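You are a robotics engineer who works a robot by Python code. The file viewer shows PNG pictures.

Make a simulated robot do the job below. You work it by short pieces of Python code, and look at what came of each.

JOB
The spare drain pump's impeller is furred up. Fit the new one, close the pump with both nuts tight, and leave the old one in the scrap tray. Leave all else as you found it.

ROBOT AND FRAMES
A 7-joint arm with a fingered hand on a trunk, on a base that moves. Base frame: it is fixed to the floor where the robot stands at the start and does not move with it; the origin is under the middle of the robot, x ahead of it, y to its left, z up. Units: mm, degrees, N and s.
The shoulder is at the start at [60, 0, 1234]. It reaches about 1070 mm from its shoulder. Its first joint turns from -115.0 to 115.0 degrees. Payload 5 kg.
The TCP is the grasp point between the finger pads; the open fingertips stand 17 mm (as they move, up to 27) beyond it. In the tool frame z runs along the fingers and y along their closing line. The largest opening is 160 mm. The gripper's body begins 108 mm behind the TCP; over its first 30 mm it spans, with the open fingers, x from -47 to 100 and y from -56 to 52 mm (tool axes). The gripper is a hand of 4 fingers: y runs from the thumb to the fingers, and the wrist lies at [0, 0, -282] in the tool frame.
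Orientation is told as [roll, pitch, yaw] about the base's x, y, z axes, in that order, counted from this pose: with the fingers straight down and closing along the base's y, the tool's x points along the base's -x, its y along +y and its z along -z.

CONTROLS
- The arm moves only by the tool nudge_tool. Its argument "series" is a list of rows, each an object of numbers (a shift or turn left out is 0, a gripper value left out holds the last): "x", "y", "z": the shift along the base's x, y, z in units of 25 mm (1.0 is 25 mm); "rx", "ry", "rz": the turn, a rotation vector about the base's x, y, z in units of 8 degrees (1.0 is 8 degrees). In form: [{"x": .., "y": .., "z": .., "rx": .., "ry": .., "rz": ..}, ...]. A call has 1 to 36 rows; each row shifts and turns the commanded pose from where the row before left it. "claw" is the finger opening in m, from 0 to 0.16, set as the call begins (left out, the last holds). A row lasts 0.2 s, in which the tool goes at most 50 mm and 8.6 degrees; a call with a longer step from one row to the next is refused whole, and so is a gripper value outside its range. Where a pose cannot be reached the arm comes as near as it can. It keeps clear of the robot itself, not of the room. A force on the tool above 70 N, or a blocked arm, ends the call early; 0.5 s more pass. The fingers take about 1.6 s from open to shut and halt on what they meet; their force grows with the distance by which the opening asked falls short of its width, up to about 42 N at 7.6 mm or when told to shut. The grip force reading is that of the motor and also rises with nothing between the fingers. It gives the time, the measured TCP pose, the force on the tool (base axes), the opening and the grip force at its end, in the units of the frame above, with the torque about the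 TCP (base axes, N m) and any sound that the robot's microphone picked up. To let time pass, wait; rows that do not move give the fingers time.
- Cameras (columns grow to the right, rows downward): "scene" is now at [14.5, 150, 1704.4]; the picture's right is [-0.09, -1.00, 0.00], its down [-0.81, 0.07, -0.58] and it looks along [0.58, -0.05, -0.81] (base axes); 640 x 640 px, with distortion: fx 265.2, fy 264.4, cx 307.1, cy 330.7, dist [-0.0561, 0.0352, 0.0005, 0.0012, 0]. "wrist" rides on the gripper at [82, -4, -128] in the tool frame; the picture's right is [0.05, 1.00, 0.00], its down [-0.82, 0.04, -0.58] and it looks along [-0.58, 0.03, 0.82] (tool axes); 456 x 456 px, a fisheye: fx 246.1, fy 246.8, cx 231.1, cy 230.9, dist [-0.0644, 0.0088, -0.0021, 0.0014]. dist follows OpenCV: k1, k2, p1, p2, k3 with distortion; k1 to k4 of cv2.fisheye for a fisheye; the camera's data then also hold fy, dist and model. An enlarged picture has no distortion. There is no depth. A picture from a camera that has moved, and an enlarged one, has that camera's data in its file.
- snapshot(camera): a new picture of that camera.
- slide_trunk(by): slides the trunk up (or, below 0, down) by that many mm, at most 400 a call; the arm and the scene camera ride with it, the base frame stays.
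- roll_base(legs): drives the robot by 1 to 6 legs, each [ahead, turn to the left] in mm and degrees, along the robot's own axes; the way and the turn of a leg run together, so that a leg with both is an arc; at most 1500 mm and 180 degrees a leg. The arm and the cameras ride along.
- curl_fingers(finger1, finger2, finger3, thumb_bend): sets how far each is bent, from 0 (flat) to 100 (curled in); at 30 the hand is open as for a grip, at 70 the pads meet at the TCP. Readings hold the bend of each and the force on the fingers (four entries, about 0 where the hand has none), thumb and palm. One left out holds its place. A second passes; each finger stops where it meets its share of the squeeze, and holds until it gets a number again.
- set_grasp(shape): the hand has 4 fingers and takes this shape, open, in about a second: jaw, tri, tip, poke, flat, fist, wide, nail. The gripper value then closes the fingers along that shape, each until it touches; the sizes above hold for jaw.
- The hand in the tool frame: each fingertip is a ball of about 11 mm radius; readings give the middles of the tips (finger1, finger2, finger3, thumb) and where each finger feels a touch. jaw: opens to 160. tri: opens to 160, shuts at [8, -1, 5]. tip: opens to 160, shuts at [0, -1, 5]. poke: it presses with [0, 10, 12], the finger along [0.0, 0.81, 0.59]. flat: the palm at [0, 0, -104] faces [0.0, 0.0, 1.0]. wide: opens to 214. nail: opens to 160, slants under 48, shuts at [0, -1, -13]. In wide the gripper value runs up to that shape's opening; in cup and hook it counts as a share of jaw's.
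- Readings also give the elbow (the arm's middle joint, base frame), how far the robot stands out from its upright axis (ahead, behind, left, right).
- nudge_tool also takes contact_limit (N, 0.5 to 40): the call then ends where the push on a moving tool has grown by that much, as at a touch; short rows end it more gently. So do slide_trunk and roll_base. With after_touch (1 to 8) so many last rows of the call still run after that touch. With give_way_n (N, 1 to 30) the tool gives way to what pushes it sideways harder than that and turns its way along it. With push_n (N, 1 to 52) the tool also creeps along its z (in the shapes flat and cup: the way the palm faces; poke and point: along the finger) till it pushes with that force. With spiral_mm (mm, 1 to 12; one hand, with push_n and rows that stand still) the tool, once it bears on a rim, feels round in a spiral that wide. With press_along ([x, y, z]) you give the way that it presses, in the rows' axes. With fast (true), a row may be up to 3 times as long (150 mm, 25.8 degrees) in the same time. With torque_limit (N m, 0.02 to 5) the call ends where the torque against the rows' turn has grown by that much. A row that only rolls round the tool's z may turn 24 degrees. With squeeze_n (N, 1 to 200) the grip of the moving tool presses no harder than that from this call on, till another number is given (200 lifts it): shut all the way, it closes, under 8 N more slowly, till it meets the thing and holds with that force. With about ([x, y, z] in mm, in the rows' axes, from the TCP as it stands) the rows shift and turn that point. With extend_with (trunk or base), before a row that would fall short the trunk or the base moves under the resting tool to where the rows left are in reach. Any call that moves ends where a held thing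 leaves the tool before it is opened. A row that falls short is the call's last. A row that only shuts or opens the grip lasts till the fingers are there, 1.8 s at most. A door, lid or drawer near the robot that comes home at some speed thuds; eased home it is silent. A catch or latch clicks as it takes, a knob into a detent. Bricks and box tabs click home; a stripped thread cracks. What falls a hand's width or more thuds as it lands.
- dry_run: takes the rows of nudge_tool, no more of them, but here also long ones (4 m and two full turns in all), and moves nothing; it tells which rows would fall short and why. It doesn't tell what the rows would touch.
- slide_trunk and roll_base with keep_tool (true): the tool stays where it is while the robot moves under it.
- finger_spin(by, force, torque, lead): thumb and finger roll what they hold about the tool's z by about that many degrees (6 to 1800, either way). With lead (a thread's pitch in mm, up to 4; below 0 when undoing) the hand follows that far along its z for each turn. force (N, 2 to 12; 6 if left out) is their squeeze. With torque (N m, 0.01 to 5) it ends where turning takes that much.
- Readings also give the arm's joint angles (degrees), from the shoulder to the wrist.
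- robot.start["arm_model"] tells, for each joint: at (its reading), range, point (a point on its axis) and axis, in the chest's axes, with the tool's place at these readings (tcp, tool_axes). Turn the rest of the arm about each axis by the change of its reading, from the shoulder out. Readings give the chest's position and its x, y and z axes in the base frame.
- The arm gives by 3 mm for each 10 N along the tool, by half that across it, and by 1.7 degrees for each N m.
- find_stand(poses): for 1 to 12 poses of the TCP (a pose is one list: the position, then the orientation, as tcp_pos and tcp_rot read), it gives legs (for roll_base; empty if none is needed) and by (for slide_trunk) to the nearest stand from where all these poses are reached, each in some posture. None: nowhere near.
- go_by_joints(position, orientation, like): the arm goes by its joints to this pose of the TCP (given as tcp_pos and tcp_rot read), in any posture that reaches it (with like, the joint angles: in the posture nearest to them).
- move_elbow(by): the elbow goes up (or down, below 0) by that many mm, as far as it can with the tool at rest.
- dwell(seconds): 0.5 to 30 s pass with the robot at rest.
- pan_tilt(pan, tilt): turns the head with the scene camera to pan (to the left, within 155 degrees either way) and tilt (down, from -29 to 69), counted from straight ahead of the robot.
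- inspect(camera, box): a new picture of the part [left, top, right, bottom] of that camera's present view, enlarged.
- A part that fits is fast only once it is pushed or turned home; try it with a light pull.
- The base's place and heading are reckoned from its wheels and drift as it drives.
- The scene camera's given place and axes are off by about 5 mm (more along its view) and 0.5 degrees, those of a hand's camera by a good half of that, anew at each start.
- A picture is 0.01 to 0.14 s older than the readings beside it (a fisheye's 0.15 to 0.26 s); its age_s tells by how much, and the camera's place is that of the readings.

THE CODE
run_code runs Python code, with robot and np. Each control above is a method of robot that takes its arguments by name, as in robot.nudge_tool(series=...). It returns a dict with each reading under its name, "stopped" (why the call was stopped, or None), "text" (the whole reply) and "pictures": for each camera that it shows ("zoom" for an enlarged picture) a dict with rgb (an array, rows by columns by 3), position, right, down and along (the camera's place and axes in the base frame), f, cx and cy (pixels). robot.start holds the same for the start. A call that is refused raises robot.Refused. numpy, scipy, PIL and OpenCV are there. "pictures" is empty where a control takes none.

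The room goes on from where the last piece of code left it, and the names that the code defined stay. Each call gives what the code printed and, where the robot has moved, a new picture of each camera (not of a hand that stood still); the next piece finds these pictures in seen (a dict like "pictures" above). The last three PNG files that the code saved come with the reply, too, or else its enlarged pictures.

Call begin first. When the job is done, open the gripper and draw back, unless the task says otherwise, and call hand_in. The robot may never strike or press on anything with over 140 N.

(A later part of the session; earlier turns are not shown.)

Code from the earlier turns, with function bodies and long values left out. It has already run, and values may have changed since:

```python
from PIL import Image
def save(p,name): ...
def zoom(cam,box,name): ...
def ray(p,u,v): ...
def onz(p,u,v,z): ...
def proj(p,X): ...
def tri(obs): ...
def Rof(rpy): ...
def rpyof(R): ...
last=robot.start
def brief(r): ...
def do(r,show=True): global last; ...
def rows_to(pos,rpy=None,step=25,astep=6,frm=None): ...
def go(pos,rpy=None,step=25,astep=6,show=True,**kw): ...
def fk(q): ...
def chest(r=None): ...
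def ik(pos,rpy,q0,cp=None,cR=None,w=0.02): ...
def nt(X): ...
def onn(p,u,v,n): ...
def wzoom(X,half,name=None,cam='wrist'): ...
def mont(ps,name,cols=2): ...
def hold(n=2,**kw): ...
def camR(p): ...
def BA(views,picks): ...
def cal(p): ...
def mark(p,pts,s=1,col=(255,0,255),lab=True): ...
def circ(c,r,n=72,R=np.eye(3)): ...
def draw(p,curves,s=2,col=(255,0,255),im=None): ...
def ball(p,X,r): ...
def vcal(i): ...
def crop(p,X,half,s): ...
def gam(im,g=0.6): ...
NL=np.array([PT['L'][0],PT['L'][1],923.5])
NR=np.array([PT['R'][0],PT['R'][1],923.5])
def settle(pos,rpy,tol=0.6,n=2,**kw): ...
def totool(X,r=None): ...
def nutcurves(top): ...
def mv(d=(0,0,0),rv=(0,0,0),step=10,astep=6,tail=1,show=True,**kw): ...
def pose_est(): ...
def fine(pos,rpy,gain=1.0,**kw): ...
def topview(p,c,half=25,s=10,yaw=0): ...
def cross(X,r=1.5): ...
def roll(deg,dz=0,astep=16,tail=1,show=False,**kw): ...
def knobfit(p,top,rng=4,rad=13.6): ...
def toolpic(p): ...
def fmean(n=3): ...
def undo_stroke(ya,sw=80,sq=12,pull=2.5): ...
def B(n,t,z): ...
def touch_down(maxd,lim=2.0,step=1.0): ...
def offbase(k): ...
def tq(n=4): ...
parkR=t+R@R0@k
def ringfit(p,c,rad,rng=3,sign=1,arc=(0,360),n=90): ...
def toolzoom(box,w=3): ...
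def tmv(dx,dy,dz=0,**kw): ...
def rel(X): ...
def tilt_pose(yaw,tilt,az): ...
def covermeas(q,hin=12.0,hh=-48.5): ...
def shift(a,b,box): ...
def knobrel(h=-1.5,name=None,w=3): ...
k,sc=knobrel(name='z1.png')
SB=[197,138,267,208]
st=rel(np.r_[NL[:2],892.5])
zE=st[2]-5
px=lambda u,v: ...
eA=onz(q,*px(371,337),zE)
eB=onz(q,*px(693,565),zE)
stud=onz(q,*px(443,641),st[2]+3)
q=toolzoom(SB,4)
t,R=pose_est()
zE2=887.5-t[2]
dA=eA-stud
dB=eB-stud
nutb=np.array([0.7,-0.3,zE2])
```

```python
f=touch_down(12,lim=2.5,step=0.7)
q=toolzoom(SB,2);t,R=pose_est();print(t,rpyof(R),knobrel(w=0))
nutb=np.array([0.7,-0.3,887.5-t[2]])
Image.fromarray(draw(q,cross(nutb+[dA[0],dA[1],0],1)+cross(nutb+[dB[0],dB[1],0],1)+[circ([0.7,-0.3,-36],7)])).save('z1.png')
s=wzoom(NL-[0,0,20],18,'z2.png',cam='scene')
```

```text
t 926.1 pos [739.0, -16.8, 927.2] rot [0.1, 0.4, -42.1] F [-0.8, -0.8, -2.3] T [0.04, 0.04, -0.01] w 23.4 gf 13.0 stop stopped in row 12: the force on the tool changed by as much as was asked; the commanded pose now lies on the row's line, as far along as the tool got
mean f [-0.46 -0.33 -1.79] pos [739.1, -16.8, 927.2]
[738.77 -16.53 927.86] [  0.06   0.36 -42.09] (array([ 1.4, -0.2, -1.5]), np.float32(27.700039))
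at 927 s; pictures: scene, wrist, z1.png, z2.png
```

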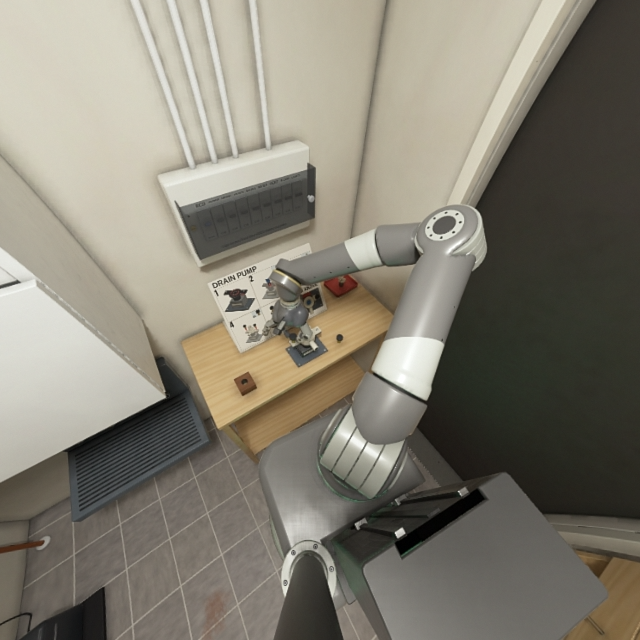

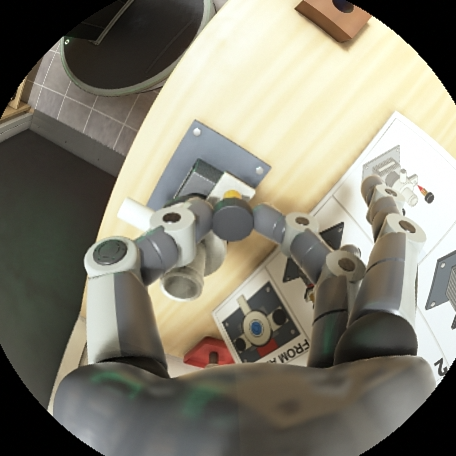

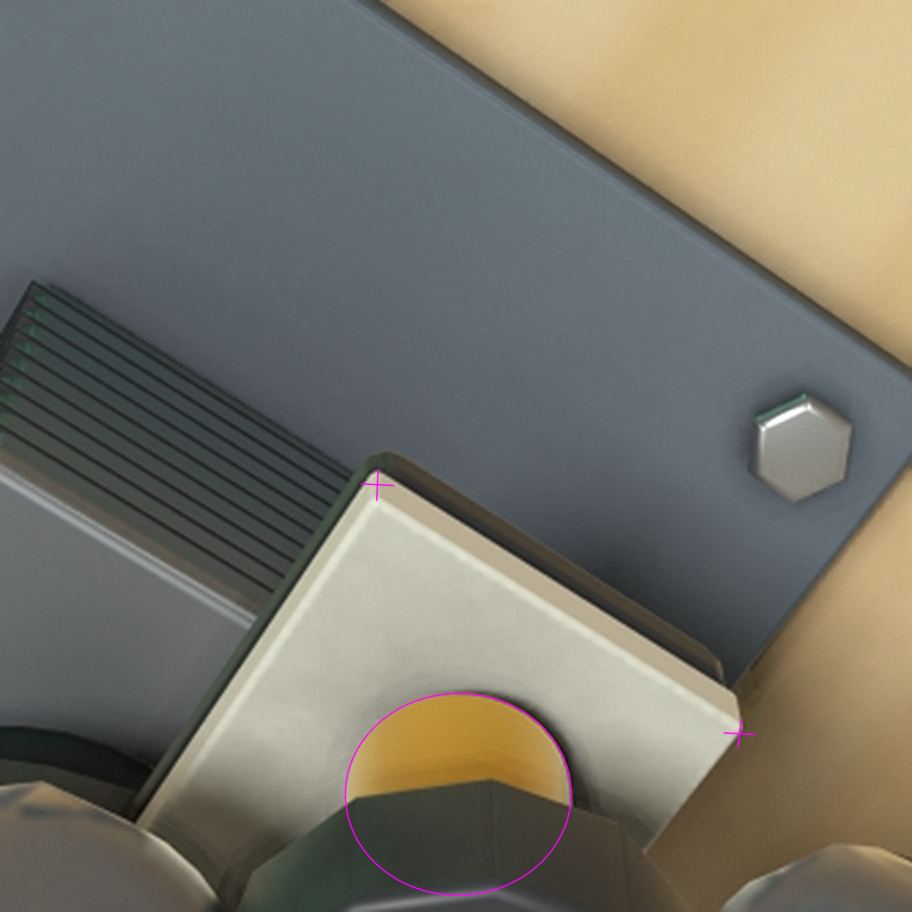

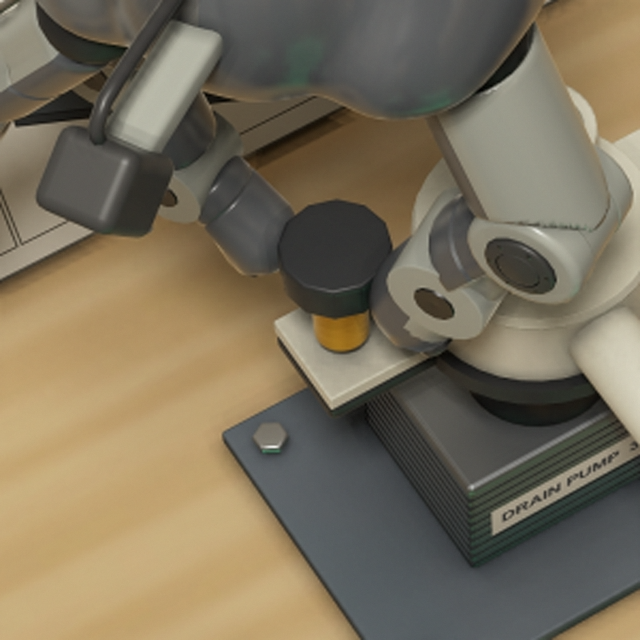

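```python
mv([0,0,-1.5],tail=3);print(last['mean force'])
r=roll(-78,astep=8,tail=2,torque_limit=0.15,show=True);print(r.get('mean force'),tq(4))
mv([0,0,3],tail=3);print('pull',last['mean force'])
mv([0,0,-2],tail=3);print(last['mean force'])
print(knobrel(name='z1.png'))
```

```text
t 928.2 pos [739.0, -16.8, 926.8] rot [0.1, 0.4, -42.1] F [0.4, 0.1, 1.0] T [-0.02, 0.0, -0.01] w 23.5 gf 12.6 stop None
[-0.24, -0.12, 1.73]
t 930.7 pos [737.8, -17.2, 928.1] rot [-0.1, 0.2, -120.1] F [2.3, -0.6, 1.9] T [0.0, 0.0, 0.02] w 23.4 gf 13.0 stop None
[2.23, -1.08, 0.66] 0.035
t 932.8 pos [738.0, -17.1, 928.6] rot [-0.2, 0.1, -120.0] F [0.3, -3.2, -4.2] T [-0.02, -0.02, 0.04] w 23.3 gf 13.0 stop None
pull [0.58, -2.51, -3.94]
t 933.7 pos [738.0, -17.2, 928.3] rot [-0.2, 0.2, -120.0] F [0.6, -0.6, -1.4] T [-0.03, 0.0, 0.0] w 23.3 gf 12.9 stop None
[-0.11, -1.11, -0.64]
(array([ 1.6, -0.3, -1.5]), np.float32(39.126095))
at 934 s; pictures: scene, wrist, z1.png
```

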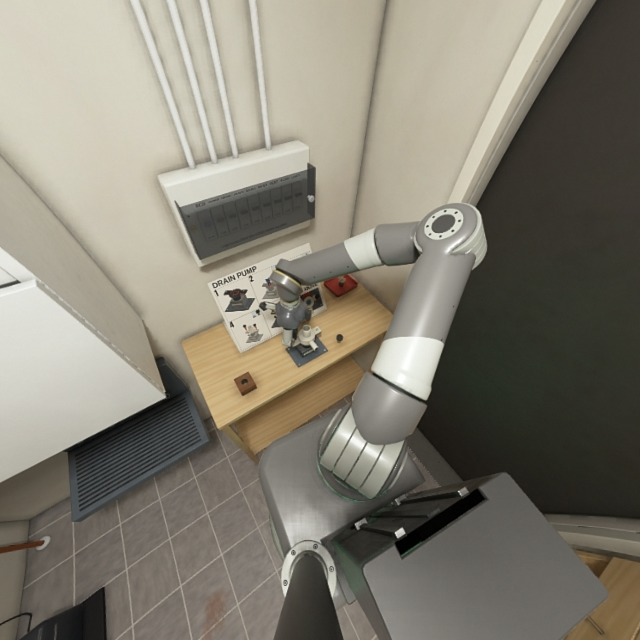

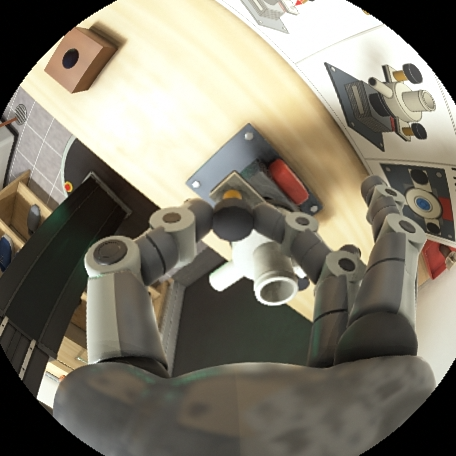

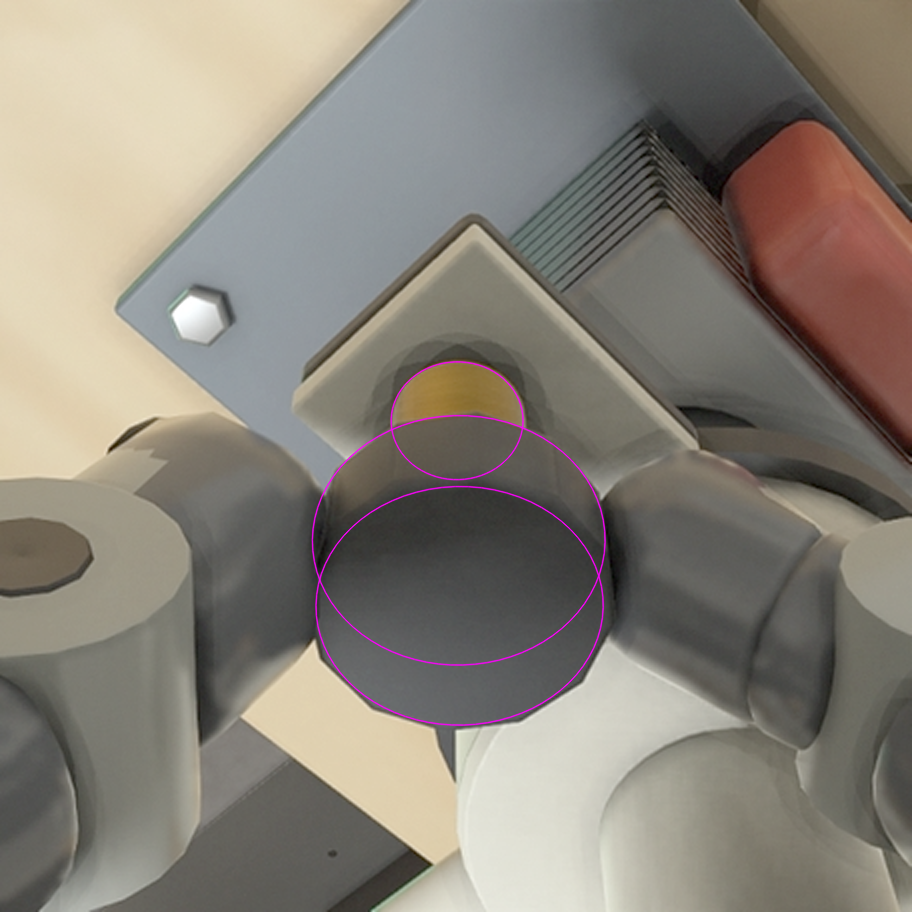

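```python
def do_stroke(ya,sw=80,sq=12,tl=0.12):
    do(robot.nudge_tool(series=[{}],claw=0.038),False)
    roll(ya-last['tcp_rot'][2],astep=20)
    k0,sc0=knobrel(w=2)
    dz=float(np.clip(k0[0]/0.66,-2,2)) if abs(k0[0])>0.8 else 0
    dy=float(np.clip(k0[1]+0.2,-1.5,1.5)) if abs(k0[1]+0.2)>0.7 else 0
    if sc0>15 and (dz or dy): tmv(0,dy,dz,show=False)
    do(robot.nudge_tool(series=[{}],claw=0.0,squeeze_n=sq),False);f0=fmean(2);w=last['grip_width'];y0=last['tcp_rot'][2]
    r=roll(-sw,astep=8,tail=0,torque_limit=tl);st=r['stopped'];t1=tq(5)
    print(f"k0 {k0[:2]} w {w} f0 {f0} F {last['contact_force']} Tz {t1:.3f} turned {y0-last['tcp_rot'][2]:.0f} pos {last['tcp_pos']} {'STOP '+st[:60] if st else ''}")
    return t1,y0-last['tcp_rot'][2],st
turnL=78
for i in range(19):
    t1,d,st=do_stroke(-40);turnL+=d
    if t1>0.06 or (st and t1>0.04): break
print(turnL,last['clock'],knobrel(name='z1.png'))
s=wzoom(NL-[0,0,20],18,'z2.png',cam='scene')
```

```text
k0 [ 1.3 -0.3] w 23.9 f0 [-0.1   0.11  0.17] F [-1.4, -2.4, 0.6] Tz 0.014 turned 80 pos [738.8, -17.6, 929.2] 
k0 [ 0.4 -0.5] w 23.1 f0 [ 0.29  0.64 -0.23] F [2.8, -1.4, -0.5] Tz 0.020 turned 80 pos [738.1, -16.9, 930.7] 
k0 [-0.3 -0.2] w 24.8 f0 [ 0.11  0.1  -0.13] F [-1.1, -2.4, -0.8] Tz 0.008 turned 80 pos [738.7, -17.4, 930.4] 
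k0 [-0.2 -0.8] w 23.9 f0 [-0.1   0.38 -0.19] F [-1.2, -0.3, -0.4] Tz 0.006 turned 80 pos [738.7, -17.3, 930.2] 
k0 [-0.7 -0.1] w 22.3 f0 [0.15 0.04 0.05] F [-0.8, -2.5, -0.1] Tz 0.018 turned 80 pos [738.4, -17.5, 929.9] 
k0 [-0.5 -0.8] w 23.0 f0 [ 0.1   0.41 -0.16] F [2.8, -1.6, 0.3] Tz 0.024 turned 80 pos [738.4, -18.1, 930.8] 
k0 [-0.5 -0.5] w 24.3 f0 [-0.58 -0.43  0.  ] F [-0.9, -2.4, -2.2] Tz 0.026 turned 80 pos [737.7, -18.7, 930.6] 
k0 [-0.7 -0.3] w 22.4 f0 [-0.19 -0.32  0.15] F [-1.0, -2.6, 0.6] Tz 0.012 turned 80 pos [738.6, -17.2, 929.1] 
k0 [-0.8 -1. ] w 22.1 f0 [-0.07  0.01 -0.02] F [-1.0, 0.3, 0.0] Tz 0.044 turned 80 pos [737.1, -19.0, 927.9] 
k0 [-0.   0.1] w 22.4 f0 [-0.14  0.43  0.06] F [2.0, 0.1, -0.4] Tz 0.030 turned 80 pos [737.5, -18.5, 928.5] 
k0 [-0.7  0.4] w 24.5 f0 [-0.54 -0.59  0.12] F [0.3, -0.2, -0.1] Tz -0.002 turned 80 pos [736.9, -18.0, 927.9] 
k0 [-0.2  0.3] w 23.9 f0 [-0.56 -0.44  0.08] F [-1.5, 0.9, -2.4] Tz 0.020 turned 80 pos [737.1, -18.0, 927.8] 
k0 [-1.1  0.3] w 22.3 f0 [0.53 0.86 0.23] F [-1.2, -1.2, 1.4] Tz 0.044 turned 80 pos [738.3, -17.9, 927.3] 
k0 [-0.1  0.3] w 22.7 f0 [ 0.79  0.84 -0.12] F [0.9, -0.1, -0.2] Tz 0.012 turned 80 pos [738.2, -18.1, 925.7] 
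k0 [ 0.2 -0.3] w 23.0 f0 [ 0.89  1.21 -0.1 ] F [1.5, -1.2, -2.0] Tz 0.022 turned 80 pos [737.7, -18.9, 926.7] 
k0 [-0.2  0.6] w 23.4 f0 [-0.7  -0.2  -0.06] F [0.0, -0.2, -0.7] Tz 0.004 turned 79 pos [738.6, -17.6, 928.1] 
k0 [-0.5 -0.5] w 21.7 f0 [-0.18  0.05 -0.13] F [-1.6, -2.7, -0.4] Tz 0.030 turned 80 pos [738.3, -18.3, 925.7] 
k0 [-0.9 -0.7] w 20.9 f0 [-0.7  -0.37  0.  ] F [-1.4, -2.6, 1.0] Tz 0.028 turned 80 pos [739.3, -17.1, 925.6] 
k0 [ 0.3 -0.3] w 25.6 f0 [-0.35 -0.45  0.22] F [-1.6, -3.0, 0.2] Tz 0.014 turned 80 pos [738.2, -17.6, 925.4] 
1595.4000000000003 1124.2 (array([ 1. ,  0. , -1.5]), np.float32(34.737347))
at 1125 s; pictures: scene, wrist, z1.png, z2.png
```

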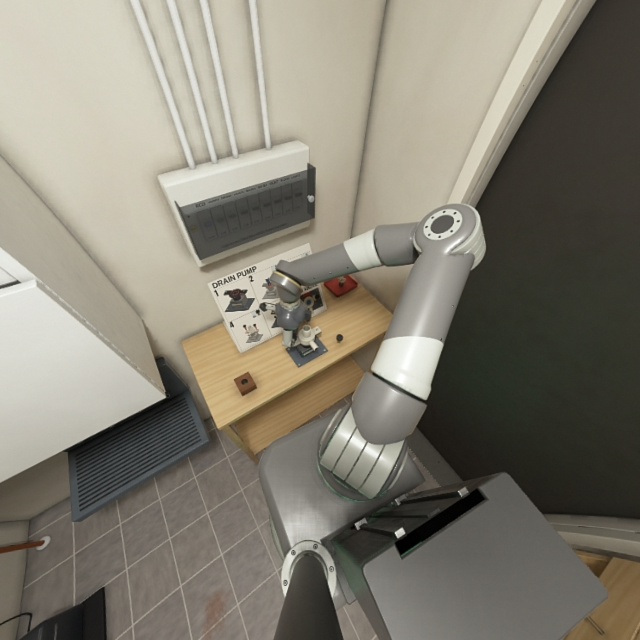

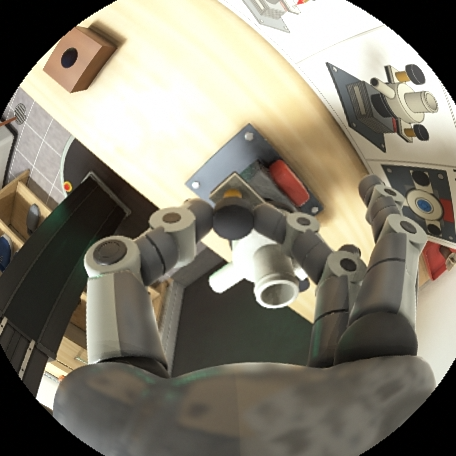

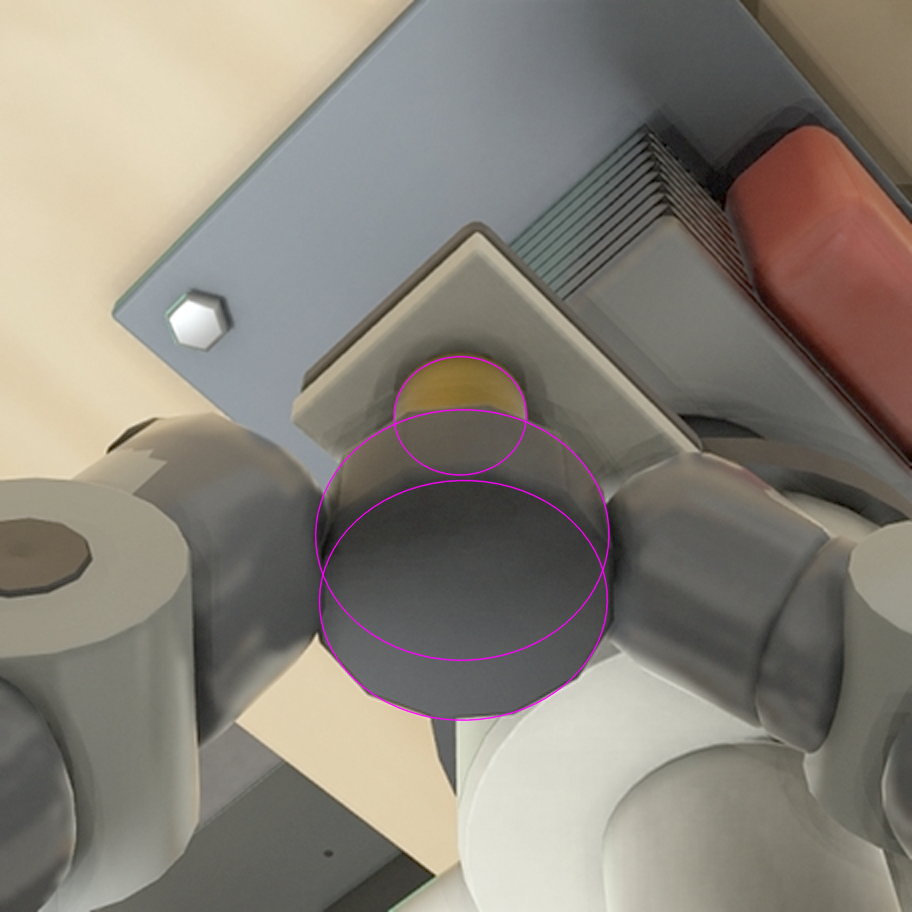

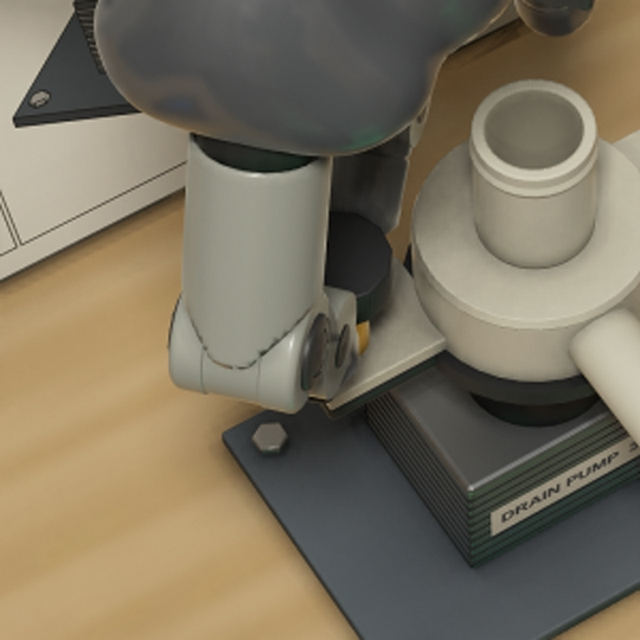

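```python
hold(4,claw=0.044)
roll(45,astep=12)
mv([0,0,30],step=6,contact_limit=4);mv([0,0,45],step=15)
go([parkR[0],parkR[1],1000],[0,0,-73],step=20,claw=0.048)
go([parkR[0],parkR[1],875],[0,0,-73],step=15);hold(3)
fine([parkR[0],parkR[1],835.5],[0,0,-73],step=5,contact_limit=2.5)
k,sc=knobrel(name='z1.png');t,R=pose_est();print(k,sc,t,rpyof(R))
```

```text
t 1129.6 pos [738.8, -17.6, 955.4] rot [0.0, 0.3, -75.0] F [-0.6, -0.4, -0.6] T [0.01, -0.01, 0.0] w 43.6 gf 0.0 stop None
t 1130.6 pos [738.1, -16.8, 1002.6] rot [0.1, 0.3, -74.9] F [-0.6, 0.3, 0.9] T [-0.03, 0.0, -0.04] w 43.6 gf 0.2 stop None
t 1133.1 pos [751.7, -208.3, 997.5] rot [-0.1, 0.3, -73.4] F [0.7, 0.0, -1.1] T [0.0, 0.0, -0.01] w 48.6 gf 0.1 stop None
t 1135.3 pos [750.3, -208.3, 875.8] rot [-0.2, -0.3, -73.0] F [-0.3, 0.0, 0.3] T [0.0, 0.0, 0.03] w 48.6 gf 0.0 stop None
t 1138.1 pos [751.3, -205.9, 835.2] rot [0.1, 0.0, -72.9] F [0.1, -0.3, -0.1] T [0.01, 0.01, 0.0] w 48.6 gf 0.1 stop None
[-0.2 -1.4 -1.5] 22.97328 [ 750.86 -205.95  835.62] [  0.04   0.06 -72.93]
at 1139 s; pictures: scene, wrist, z1.png
```

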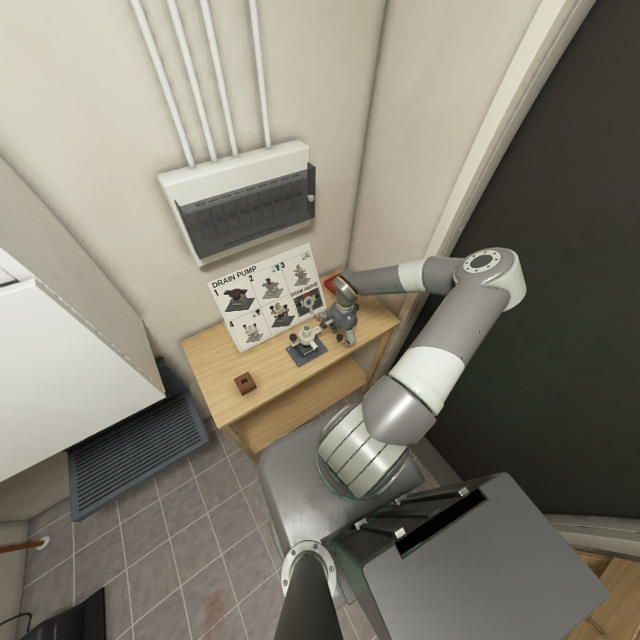

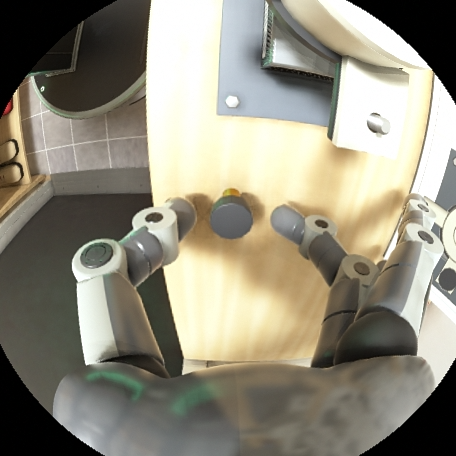

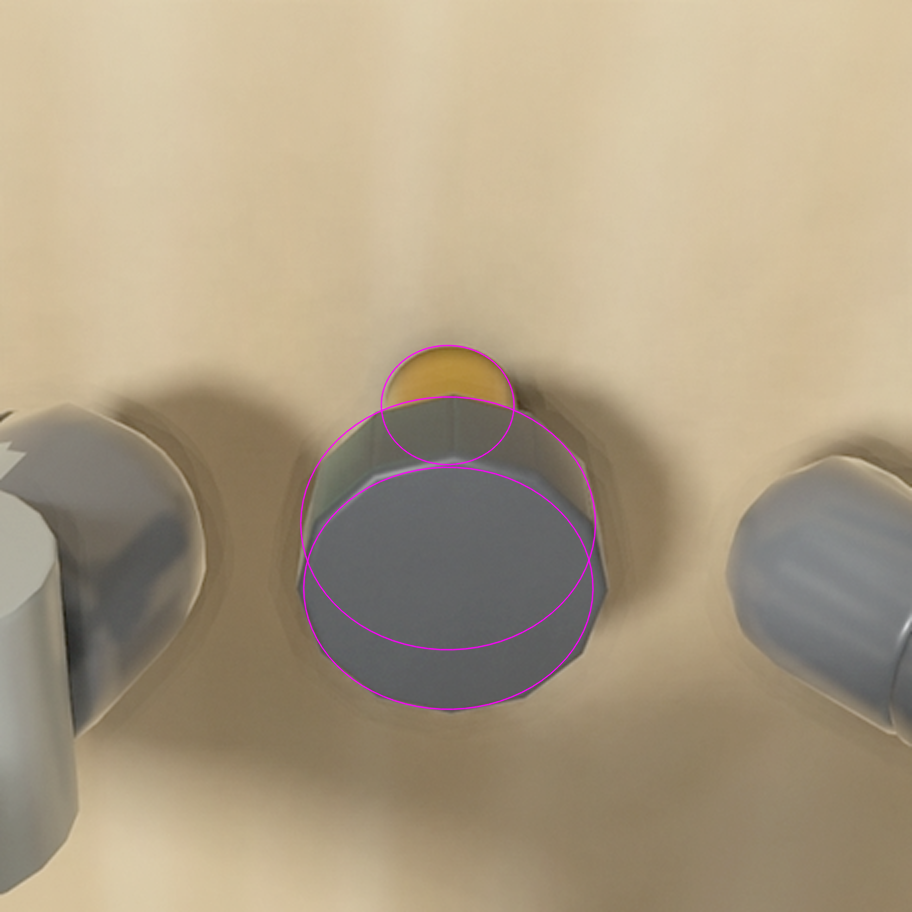

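```python
hold(4,claw=0.036)
for i in range(3):
    k,sc=knobrel();print(k,sc)
    if abs(k[1]-0.3)<0.4: break
    tmv(0,k[1]-0.3,show=False)
print(pose_est()[0])
do(robot.nudge_tool(series=[{}],claw=0.0,squeeze_n=4));hold(3);hold(3,squeeze_n=13);print(fmean(3),last['touch'])
mv([0,0,15],step=3,contact_limit=4)
k,sc=knobrel(name='z1.png');print(k,sc)
```

```text
[-0.2 -1.4 -1.5] 19.585655
[-0.1  0.5 -1.5] 20.046585
[ 749.31 -208.07  835.71]
t 1143.3 pos [749.8, -208.3, 835.7] rot [0.1, 0.0, -72.9] F [0.7, 0.3, -0.5] T [0.04, -0.03, 0.01] w 24.7 gf 4.2 stop None
[ 0.   -0.03 -0.05] [None, [-0.1, 15.6, 6.2], None, [0.6, -12.7, 4.8]]
t 1147.2 pos [749.1, -206.4, 850.7] rot [0.1, 0.0, -72.9] F [-0.2, -0.5, -0.1] T [-0.01, 0.0, -0.01] w 22.4 gf 13.4 stop None
[ 0.2  1.  -1.5] 18.88081
at 1148 s; pictures: scene, wrist, z1.png
```

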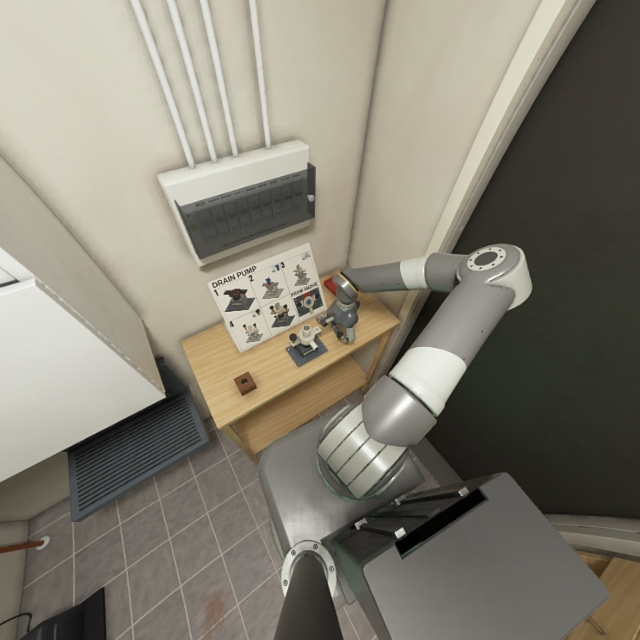

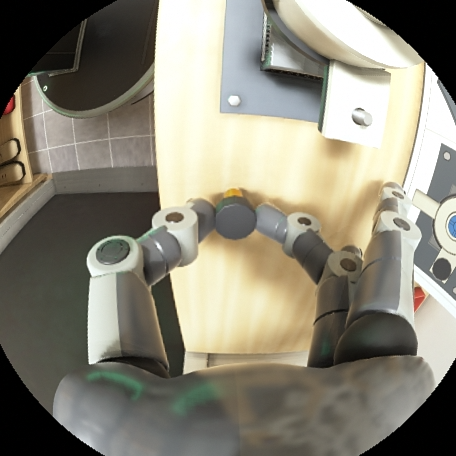

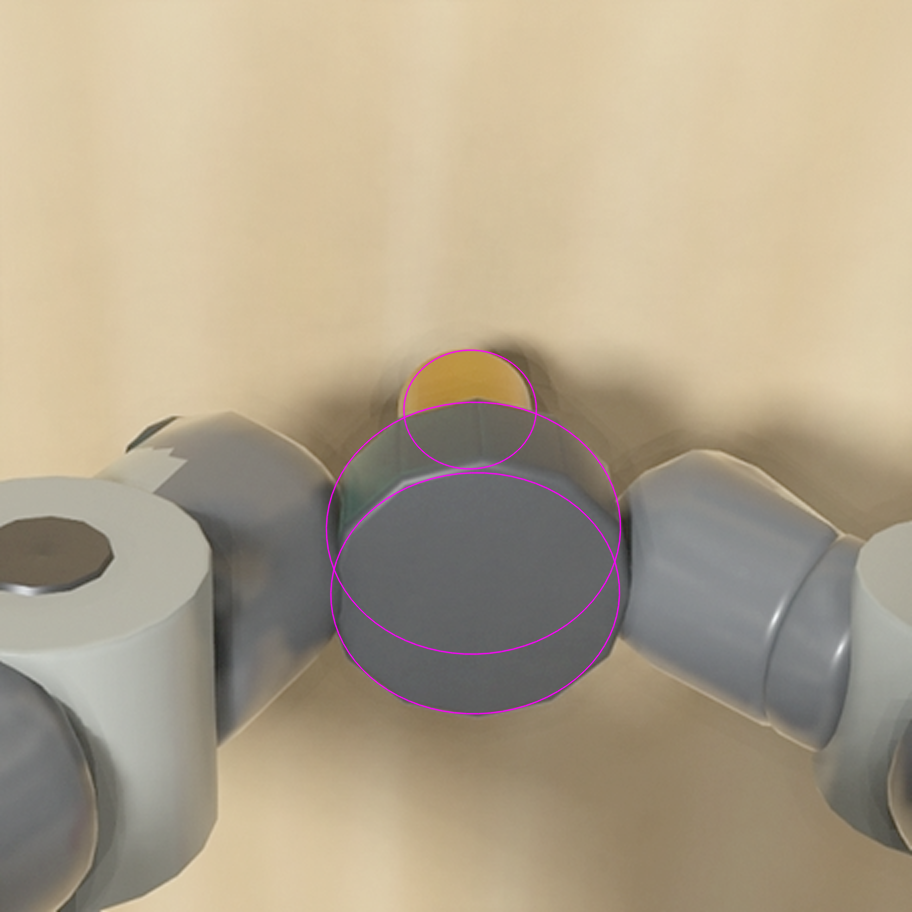

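```python
mv([0,0,135],step=15)
go([NR[0],NR[1],980],[0,0,-25],step=12,astep=6);hold(3)
fine([NR[0],NR[1],957],[0,0,-25],step=5,contact_limit=2.5)
q=toolzoom(SB,4);t,R=pose_est();print(t,rpyof(R))
st=rel(np.r_[NR[:2],895.5]);print(st)
q['rgb']=gam(q['rgb'],0.8)
Image.fromarray(draw(q,[circ(st,1.9),circ(st-[0,0,8],3.75),circ([0.2,0.5,-37.5],7)])).save('z1.png')
s=wzoom(NR-[0,0,20],18,'z2.png',cam='scene')
```

```text
t 1150.3 pos [749.5, -207.1, 984.1] rot [0.2, 0.0, -72.9] F [0.1, 0.0, -0.7] T [0.02, 0.0, -0.01] w 22.3 gf 12.7 stop None
t 1152.3 pos [768.4, -116.2, 981.2] rot [-0.3, 0.0, -24.9] F [-0.2, 0.0, -0.2] T [-0.02, 0.0, 0.0] w 22.3 gf 13.3 stop None
t 1154.4 pos [769.8, -117.4, 954.7] rot [0.2, 0.1, -25.0] F [-0.2, 0.0, -0.5] T [0.0, 0.0, -0.03] w 22.3 gf 13.0 stop None
[ 769.42 -117.25  955.88] [  0.21   0.1  -25.03]
[ -0.49  -0.22 -60.38]
at 1155 s; pictures: scene, wrist, z1.png, z2.png
```

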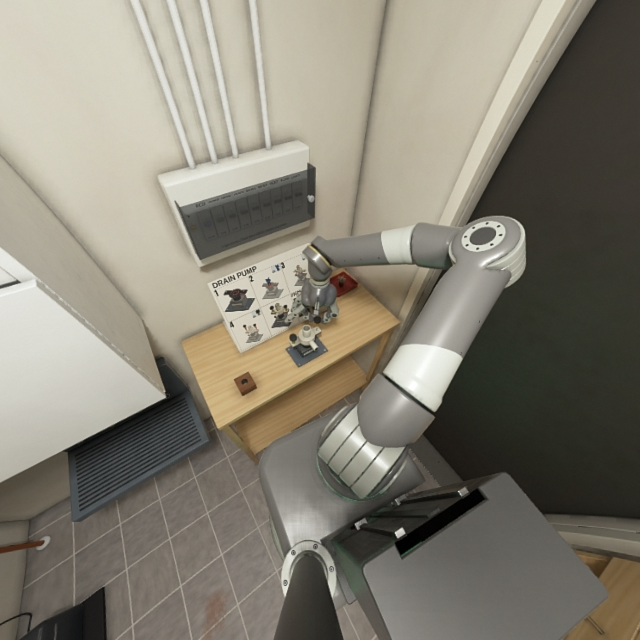

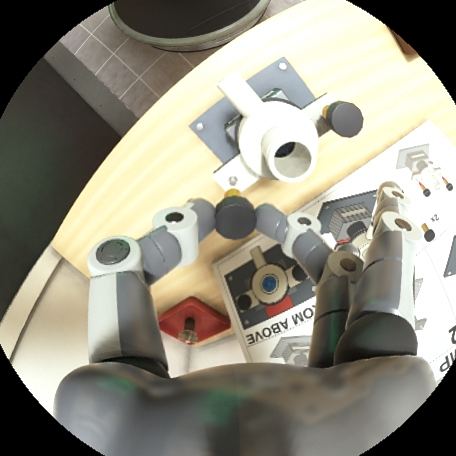

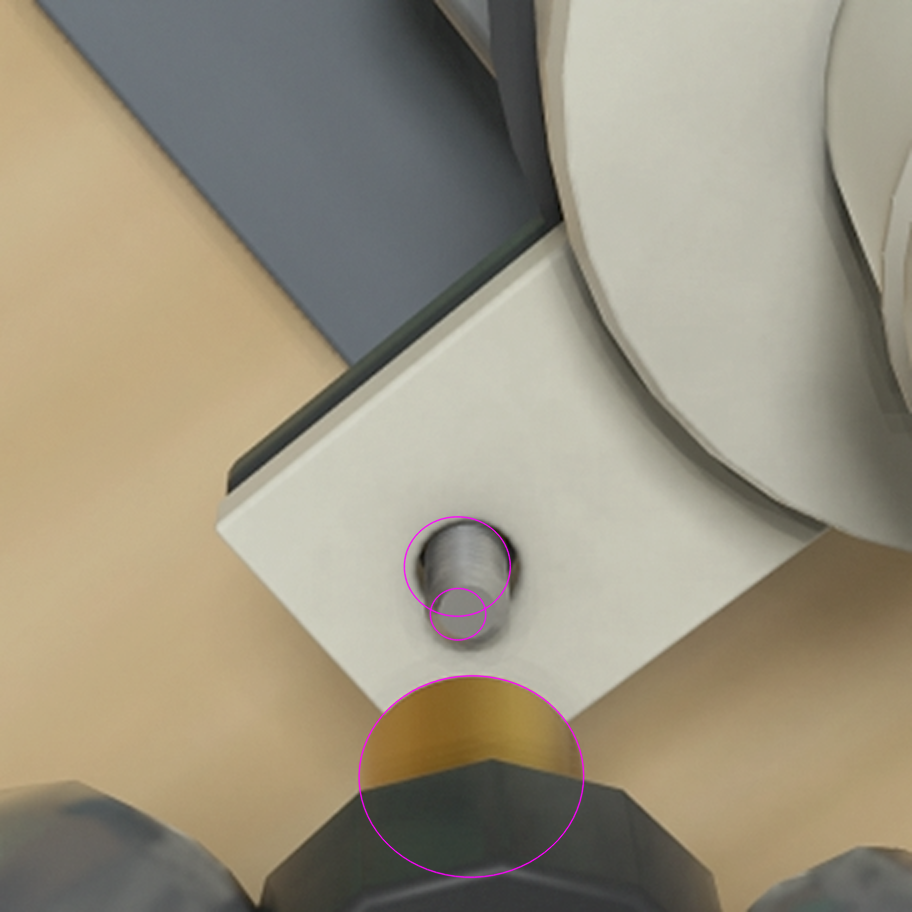

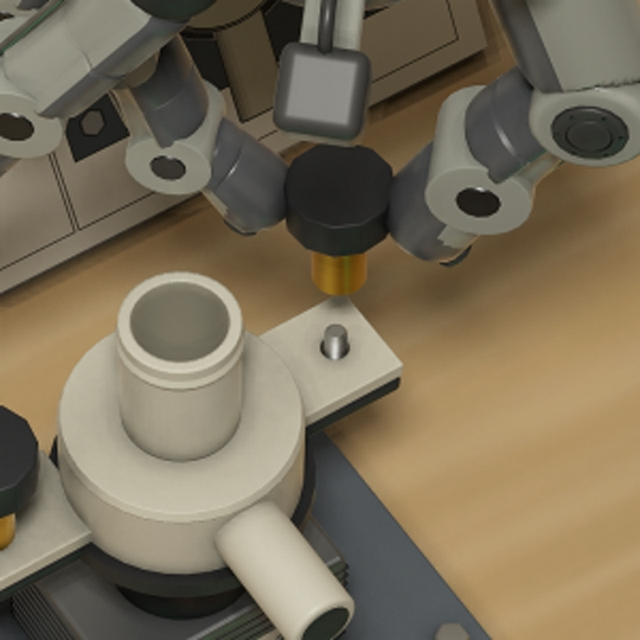

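```python
stud=onz(q,*px(467,614),st[2]);eA=onz(q,*px(218,526),st[2]-8);eB=onz(q,*px(826,530),st[2]-8);print(stud)
dA=eA-stud;dB=eB-stud
tmv(stud[0]-0.3,stud[1]-0.4,-19,step=4,contact_limit=2)
q=toolzoom(SB,4);t,R=pose_est();print(t,rpyof(R))
nutb=np.array([0.3,0.4,887.5-t[2]])
Image.fromarray(draw(q,cross(nutb+[dA[0],dA[1],0],1)+cross(nutb+[dB[0],dB[1],0],1)+[circ([0.3,0.4,-37.5],7)])).save('z1.png')
s=wzoom(NR-[0,0,20],18,'z2.png',cam='scene')
```

```text
[ -0.52   0.42 -60.38]
t 1156.7 pos [770.2, -117.3, 936.6] rot [0.2, 0.1, -25.0] F [-0.5, -0.5, -0.7] T [0.02, 0.01, 0.0] w 22.3 gf 13.4 stop None
[ 769.56 -116.8   937.51] [  0.17   0.16 -25.09]
at 1158 s; pictures: scene, wrist, z1.png, z2.png
```

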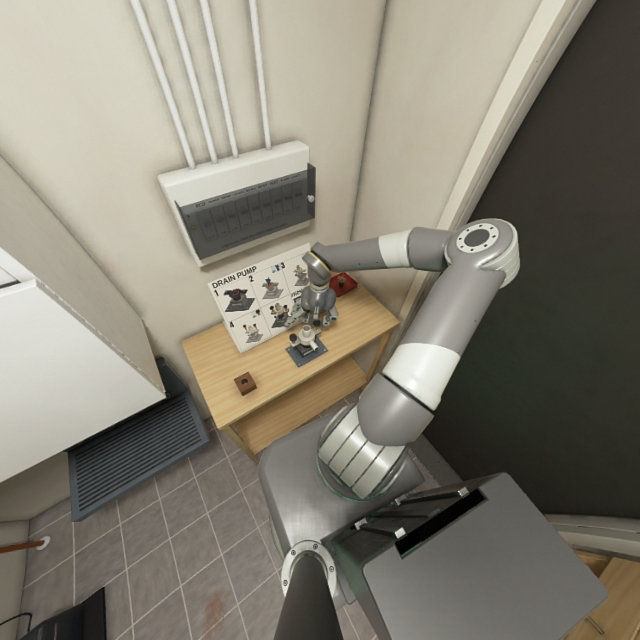

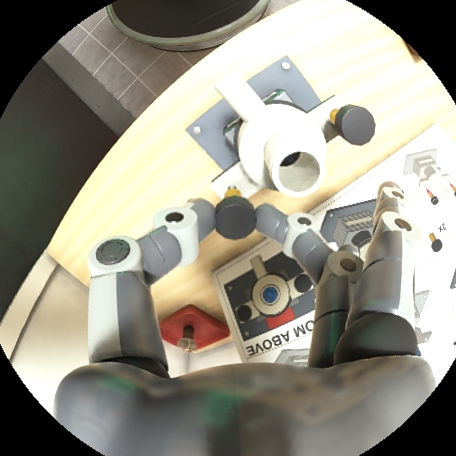

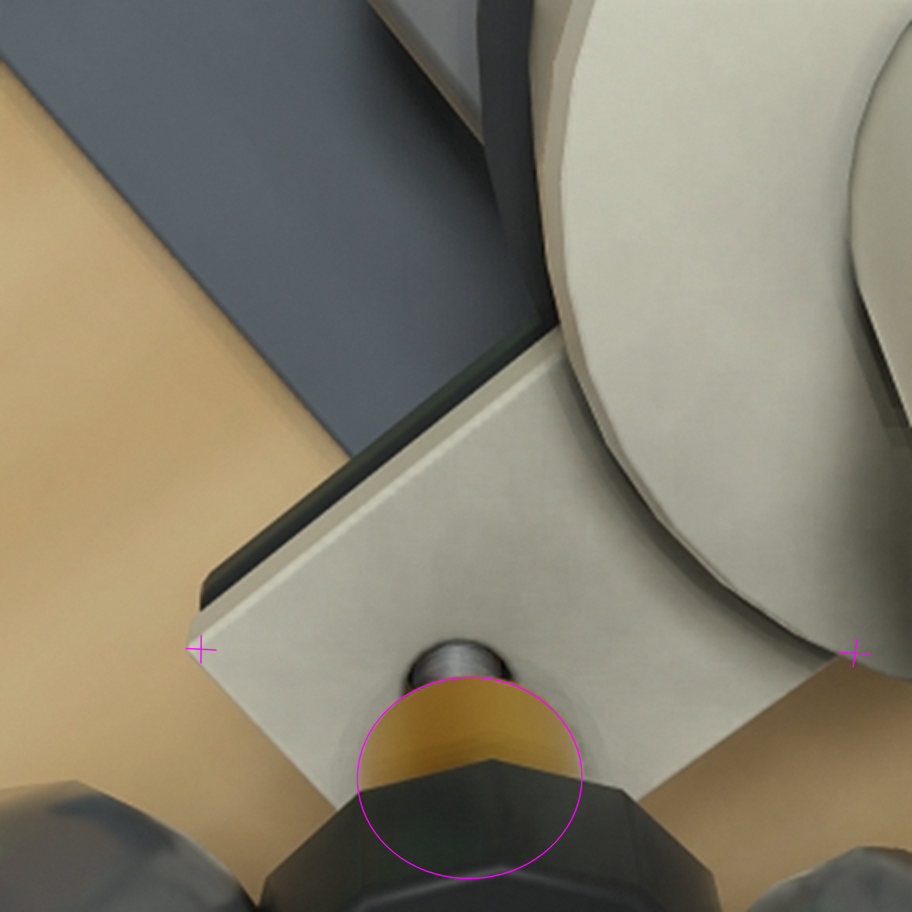

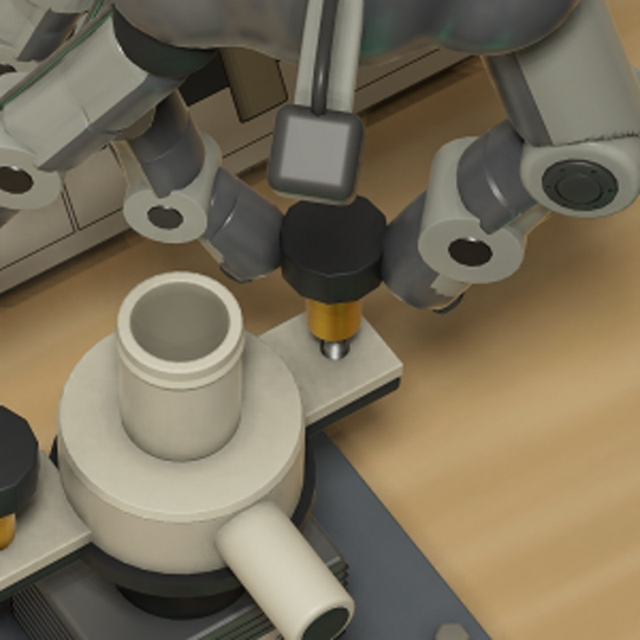

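```python
tmv(0,-0.8)
q=toolzoom(SB,3);t,R=pose_est()
nutb=np.array([0.3,0.4,887.5-t[2]])
ia=draw(q,cross(nutb+[dA[0],dA[1],0],1)+[circ([0.3,0.4,-37.5],7)],s=1)
f=touch_down(12,lim=2.5,step=0.7)
q=toolzoom(SB,2);t,R=pose_est();print(t,rpyof(R),knobrel(w=0))
nutb=np.array([0.3,0.4,887.5-t[2]])
mont([ia,draw(q,cross(nutb+[dA[0],dA[1],0],1)+[circ([0.3,0.4,-37.5],7)],s=1)],'z1.png')
s=wzoom(NR-[0,0,20],18,'z2.png',cam='scene')
```

```text
t 1158.1 pos [768.4, -117.7, 938.3] rot [0.3, 0.2, -25.0] F [-0.7, 0.0, -0.5] T [-0.02, -0.01, 0.0] w 22.3 gf 13.2 stop None
t 1162.1 pos [769.5, -117.6, 929.9] rot [0.2, 0.1, -25.0] F [-0.5, 0.8, 0.5] T [-0.01, 0.02, 0.02] w 21.9 gf 12.9 stop stopped in row 14: the force on the tool changed by as much as was asked; the commanded pose now lies on the row's line, as far along as the tool got
mean f [-0.44  0.17  0.7 ] pos [769.5, -117.6, 929.9]
[ 769.5  -117.83  930.27] [  0.19   0.25 -25.08] (array([-0.1,  0.5, -1.5]), np.float32(51.17366))
at 1163 s; pictures: scene, wrist, z1.png, z2.png
```

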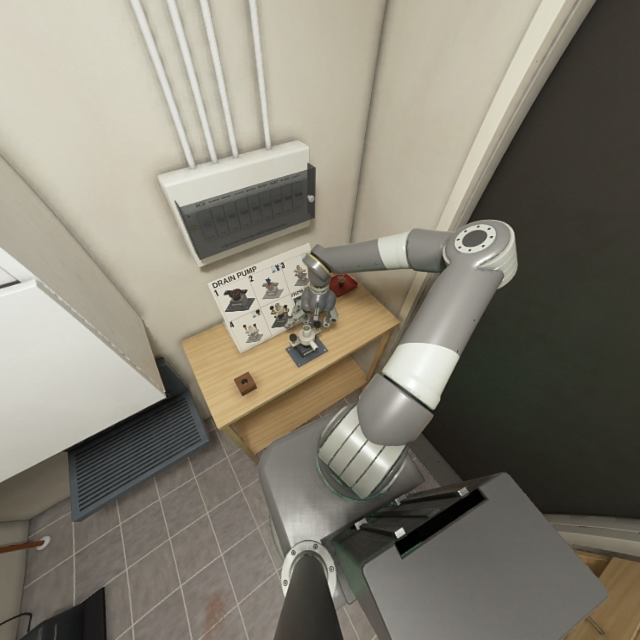

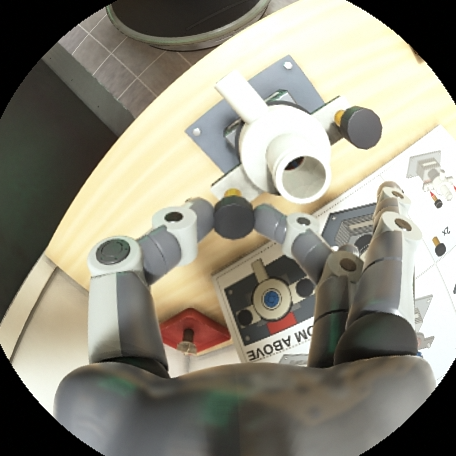

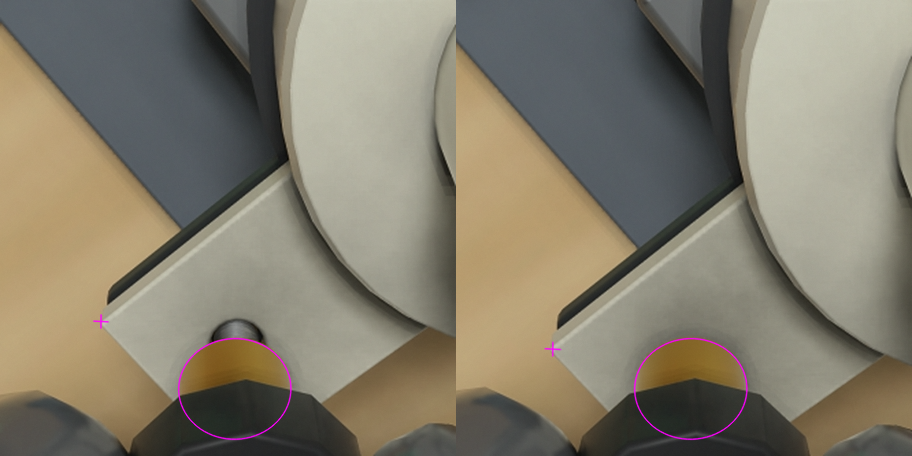

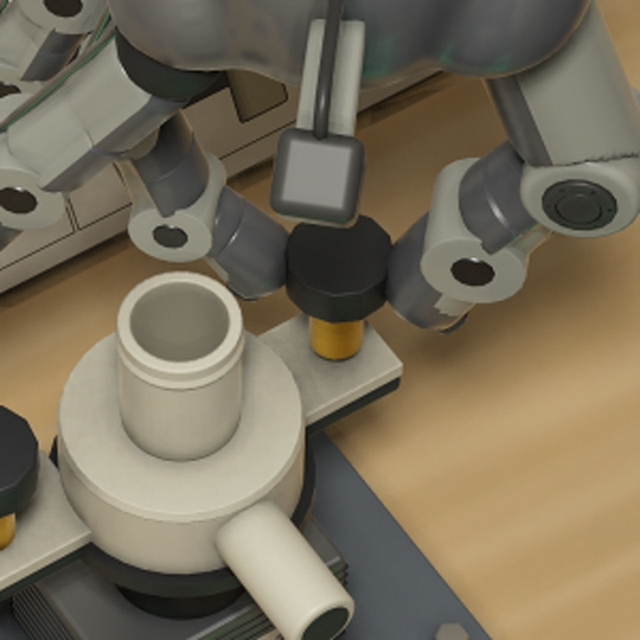

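```python
mv([0,0,-1.0],tail=3);print(last['mean force'])
r=roll(-78,astep=8,tail=2,torque_limit=0.15,show=True);print(r.get('mean force'),tq(4))
mv([0,0,3.5],tail=3);fp=last['mean force'];print('pull',fp)
mv([0,0,-2.2],tail=3);print(last['mean force'])
turnR=78
if fp[2]<-2:
    for i in range(19):
        t1,d,st_=do_stroke(-23);turnR+=d
        if t1>0.06 or (st_ and t1>0.04): break
print(turnR,last['clock'],knobrel(name='z1.png'))
```

```text
t 1164.1 pos [769.4, -117.8, 929.7] rot [0.2, 0.3, -25.0] F [-1.2, -1.1, 3.2] T [-0.01, 0.01, -0.02] w 21.8 gf 12.8 stop None
[-0.37, 0.11, 2.13]
t 1166.6 pos [769.0, -117.5, 929.4] rot [-0.1, 0.1, -103.2] F [-0.1, 0.4, 3.0] T [0.03, 0.03, 0.05] w 21.8 gf 13.0 stop None
[-0.36, -0.02, 2.38] 0.0125
t 1168.9 pos [769.1, -117.6, 930.2] rot [-0.1, 0.1, -103.0] F [-0.6, 0.9, -5.6] T [0.02, 0.04, 0.02] w 20.9 gf 13.0 stop None
pull [0.15, 0.95, -4.57]
t 1169.8 pos [769.3, -117.8, 929.5] rot [0.0, 0.1, -103.0] F [-1.5, 0.2, -0.8] T [0.01, -0.01, 0.02] w 21.5 gf 13.2 stop None
[-1.34, 0.58, -1.17]
k0 [-0.1  0.6] w 24.3 f0 [0.63 1.63 0.17] F [-0.9, 1.0, -1.1] Tz 0.010 turned 80 pos [769.0, -117.1, 929.5] 
k0 [-0.5  0.3] w 23.8 f0 [ 0.58  1.89 -0.12] F [-0.5, -0.9, 0.4] Tz 0.038 turned 80 pos [769.0, -118.4, 929.9] 
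k0 [-0.2  0.5] w 24.1 f0 [0.67 1.34 0.16] F [-1.3, -0.3, 0.2] Tz 0.014 turned 79 pos [770.1, -117.9, 928.0] 
k0 [-0.6  0.4] w 23.2 f0 [0.49 1.28 0.2 ] F [-0.6, -1.8, -0.2] Tz 0.018 turned 80 pos [770.6, -117.3, 928.7] 
k0 [-1.  -0.1] w 21.9 f0 [ 0.21  0.29 -0.01] F [-1.5, -3.2, 0.4] Tz 0.014 turned 80 pos [769.8, -117.0, 927.6] 
k0 [ 0.5 -0.1] w 22.5 f0 [ 0.05  0.15 -0.21] F [2.7, -0.2, 0.5] Tz 0.020 turned 80 pos [769.5, -116.5, 927.3] 
k0 [0.2 0.3] w 23.1 f0 [0.11 0.04 0.36] F [-0.6, -0.7, 1.1] Tz 0.022 turned 80 pos [769.1, -116.8, 927.6] 
k0 [0.1 0.1] w 23.2 f0 [-0.92 -0.26  0.2 ] F [-0.8, 0.4, -0.3] Tz 0.024 turned 80 pos [769.6, -118.6, 927.3] 
k0 [-0.7 -0. ] w 22.7 f0 [ 0.14 -0.07 -0.11] F [-1.3, -0.3, 0.0] Tz 0.018 turned 80 pos [769.8, -117.6, 928.1] 
k0 [-0.3  0.3] w 22.0 f0 [-0.17  0.63  0.3 ] F [-0.8, -0.2, 0.0] Tz 0.014 turned 80 pos [769.9, -117.7, 928.1] 
k0 [-0.5  0.5] w 23.0 f0 [0.27 0.63 0.18] F [-1.3, 0.2, -0.8] Tz 0.010 turned 80 pos [769.9, -117.7, 928.1] 
k0 [-0.9  0.3] w 22.2 f0 [ 0.46  1.1  -0.15] F [-0.7, 0.1, -0.7] Tz 0.020 turned 80 pos [769.8, -118.3, 927.1] 
k0 [0. 0.] w 22.3 f0 [0.   0.48 0.03] F [-1.6, -2.9, 0.3] Tz 0.038 turned 80 pos [769.8, -117.8, 926.6] 
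k0 [-0.2  0.4] w 23.0 f0 [ 0.56  1.09 -0.12] F [-0.3, 0.4, -0.6] Tz 0.020 turned 80 pos [769.4, -118.4, 927.5] 
k0 [-0.4 -0. ] w 23.2 f0 [0.14 1.19 0.42] F [-0.1, 0.4, 0.6] Tz 0.006 turned 80 pos [770.3, -117.1, 926.3] 
k0 [-0.5  0.5] w 22.5 f0 [ 0.72  1.46 -0.12] F [-0.6, 0.1, 1.0] Tz 0.022 turned 80 pos [768.5, -117.4, 926.6] 
k0 [-0.4  0.2] w 23.9 f0 [-0.64 -0.93  0.11] F [-1.6, 0.4, -0.1] Tz 0.010 turned 80 pos [769.1, -118.4, 927.1] 
k0 [-0.3  0.4] w 22.8 f0 [-0.06  0.15 -0.14] F [-1.7, -0.1, 0.2] Tz 0.028 turned 80 pos [769.3, -118.3, 925.9] 
k0 [-0.7  0.5] w 22.0 f0 [-0.1  -0.13 -0.09] F [-0.7, -0.4, -0.2] Tz 0.040 turned 80 pos [769.3, -116.1, 927.1] 
1593.4999999999998 1361.3 (array([-0.3,  0.4, -1.5]), np.float32(40.739166))
at 1362 s; pictures: scene, wrist, z1.png
```

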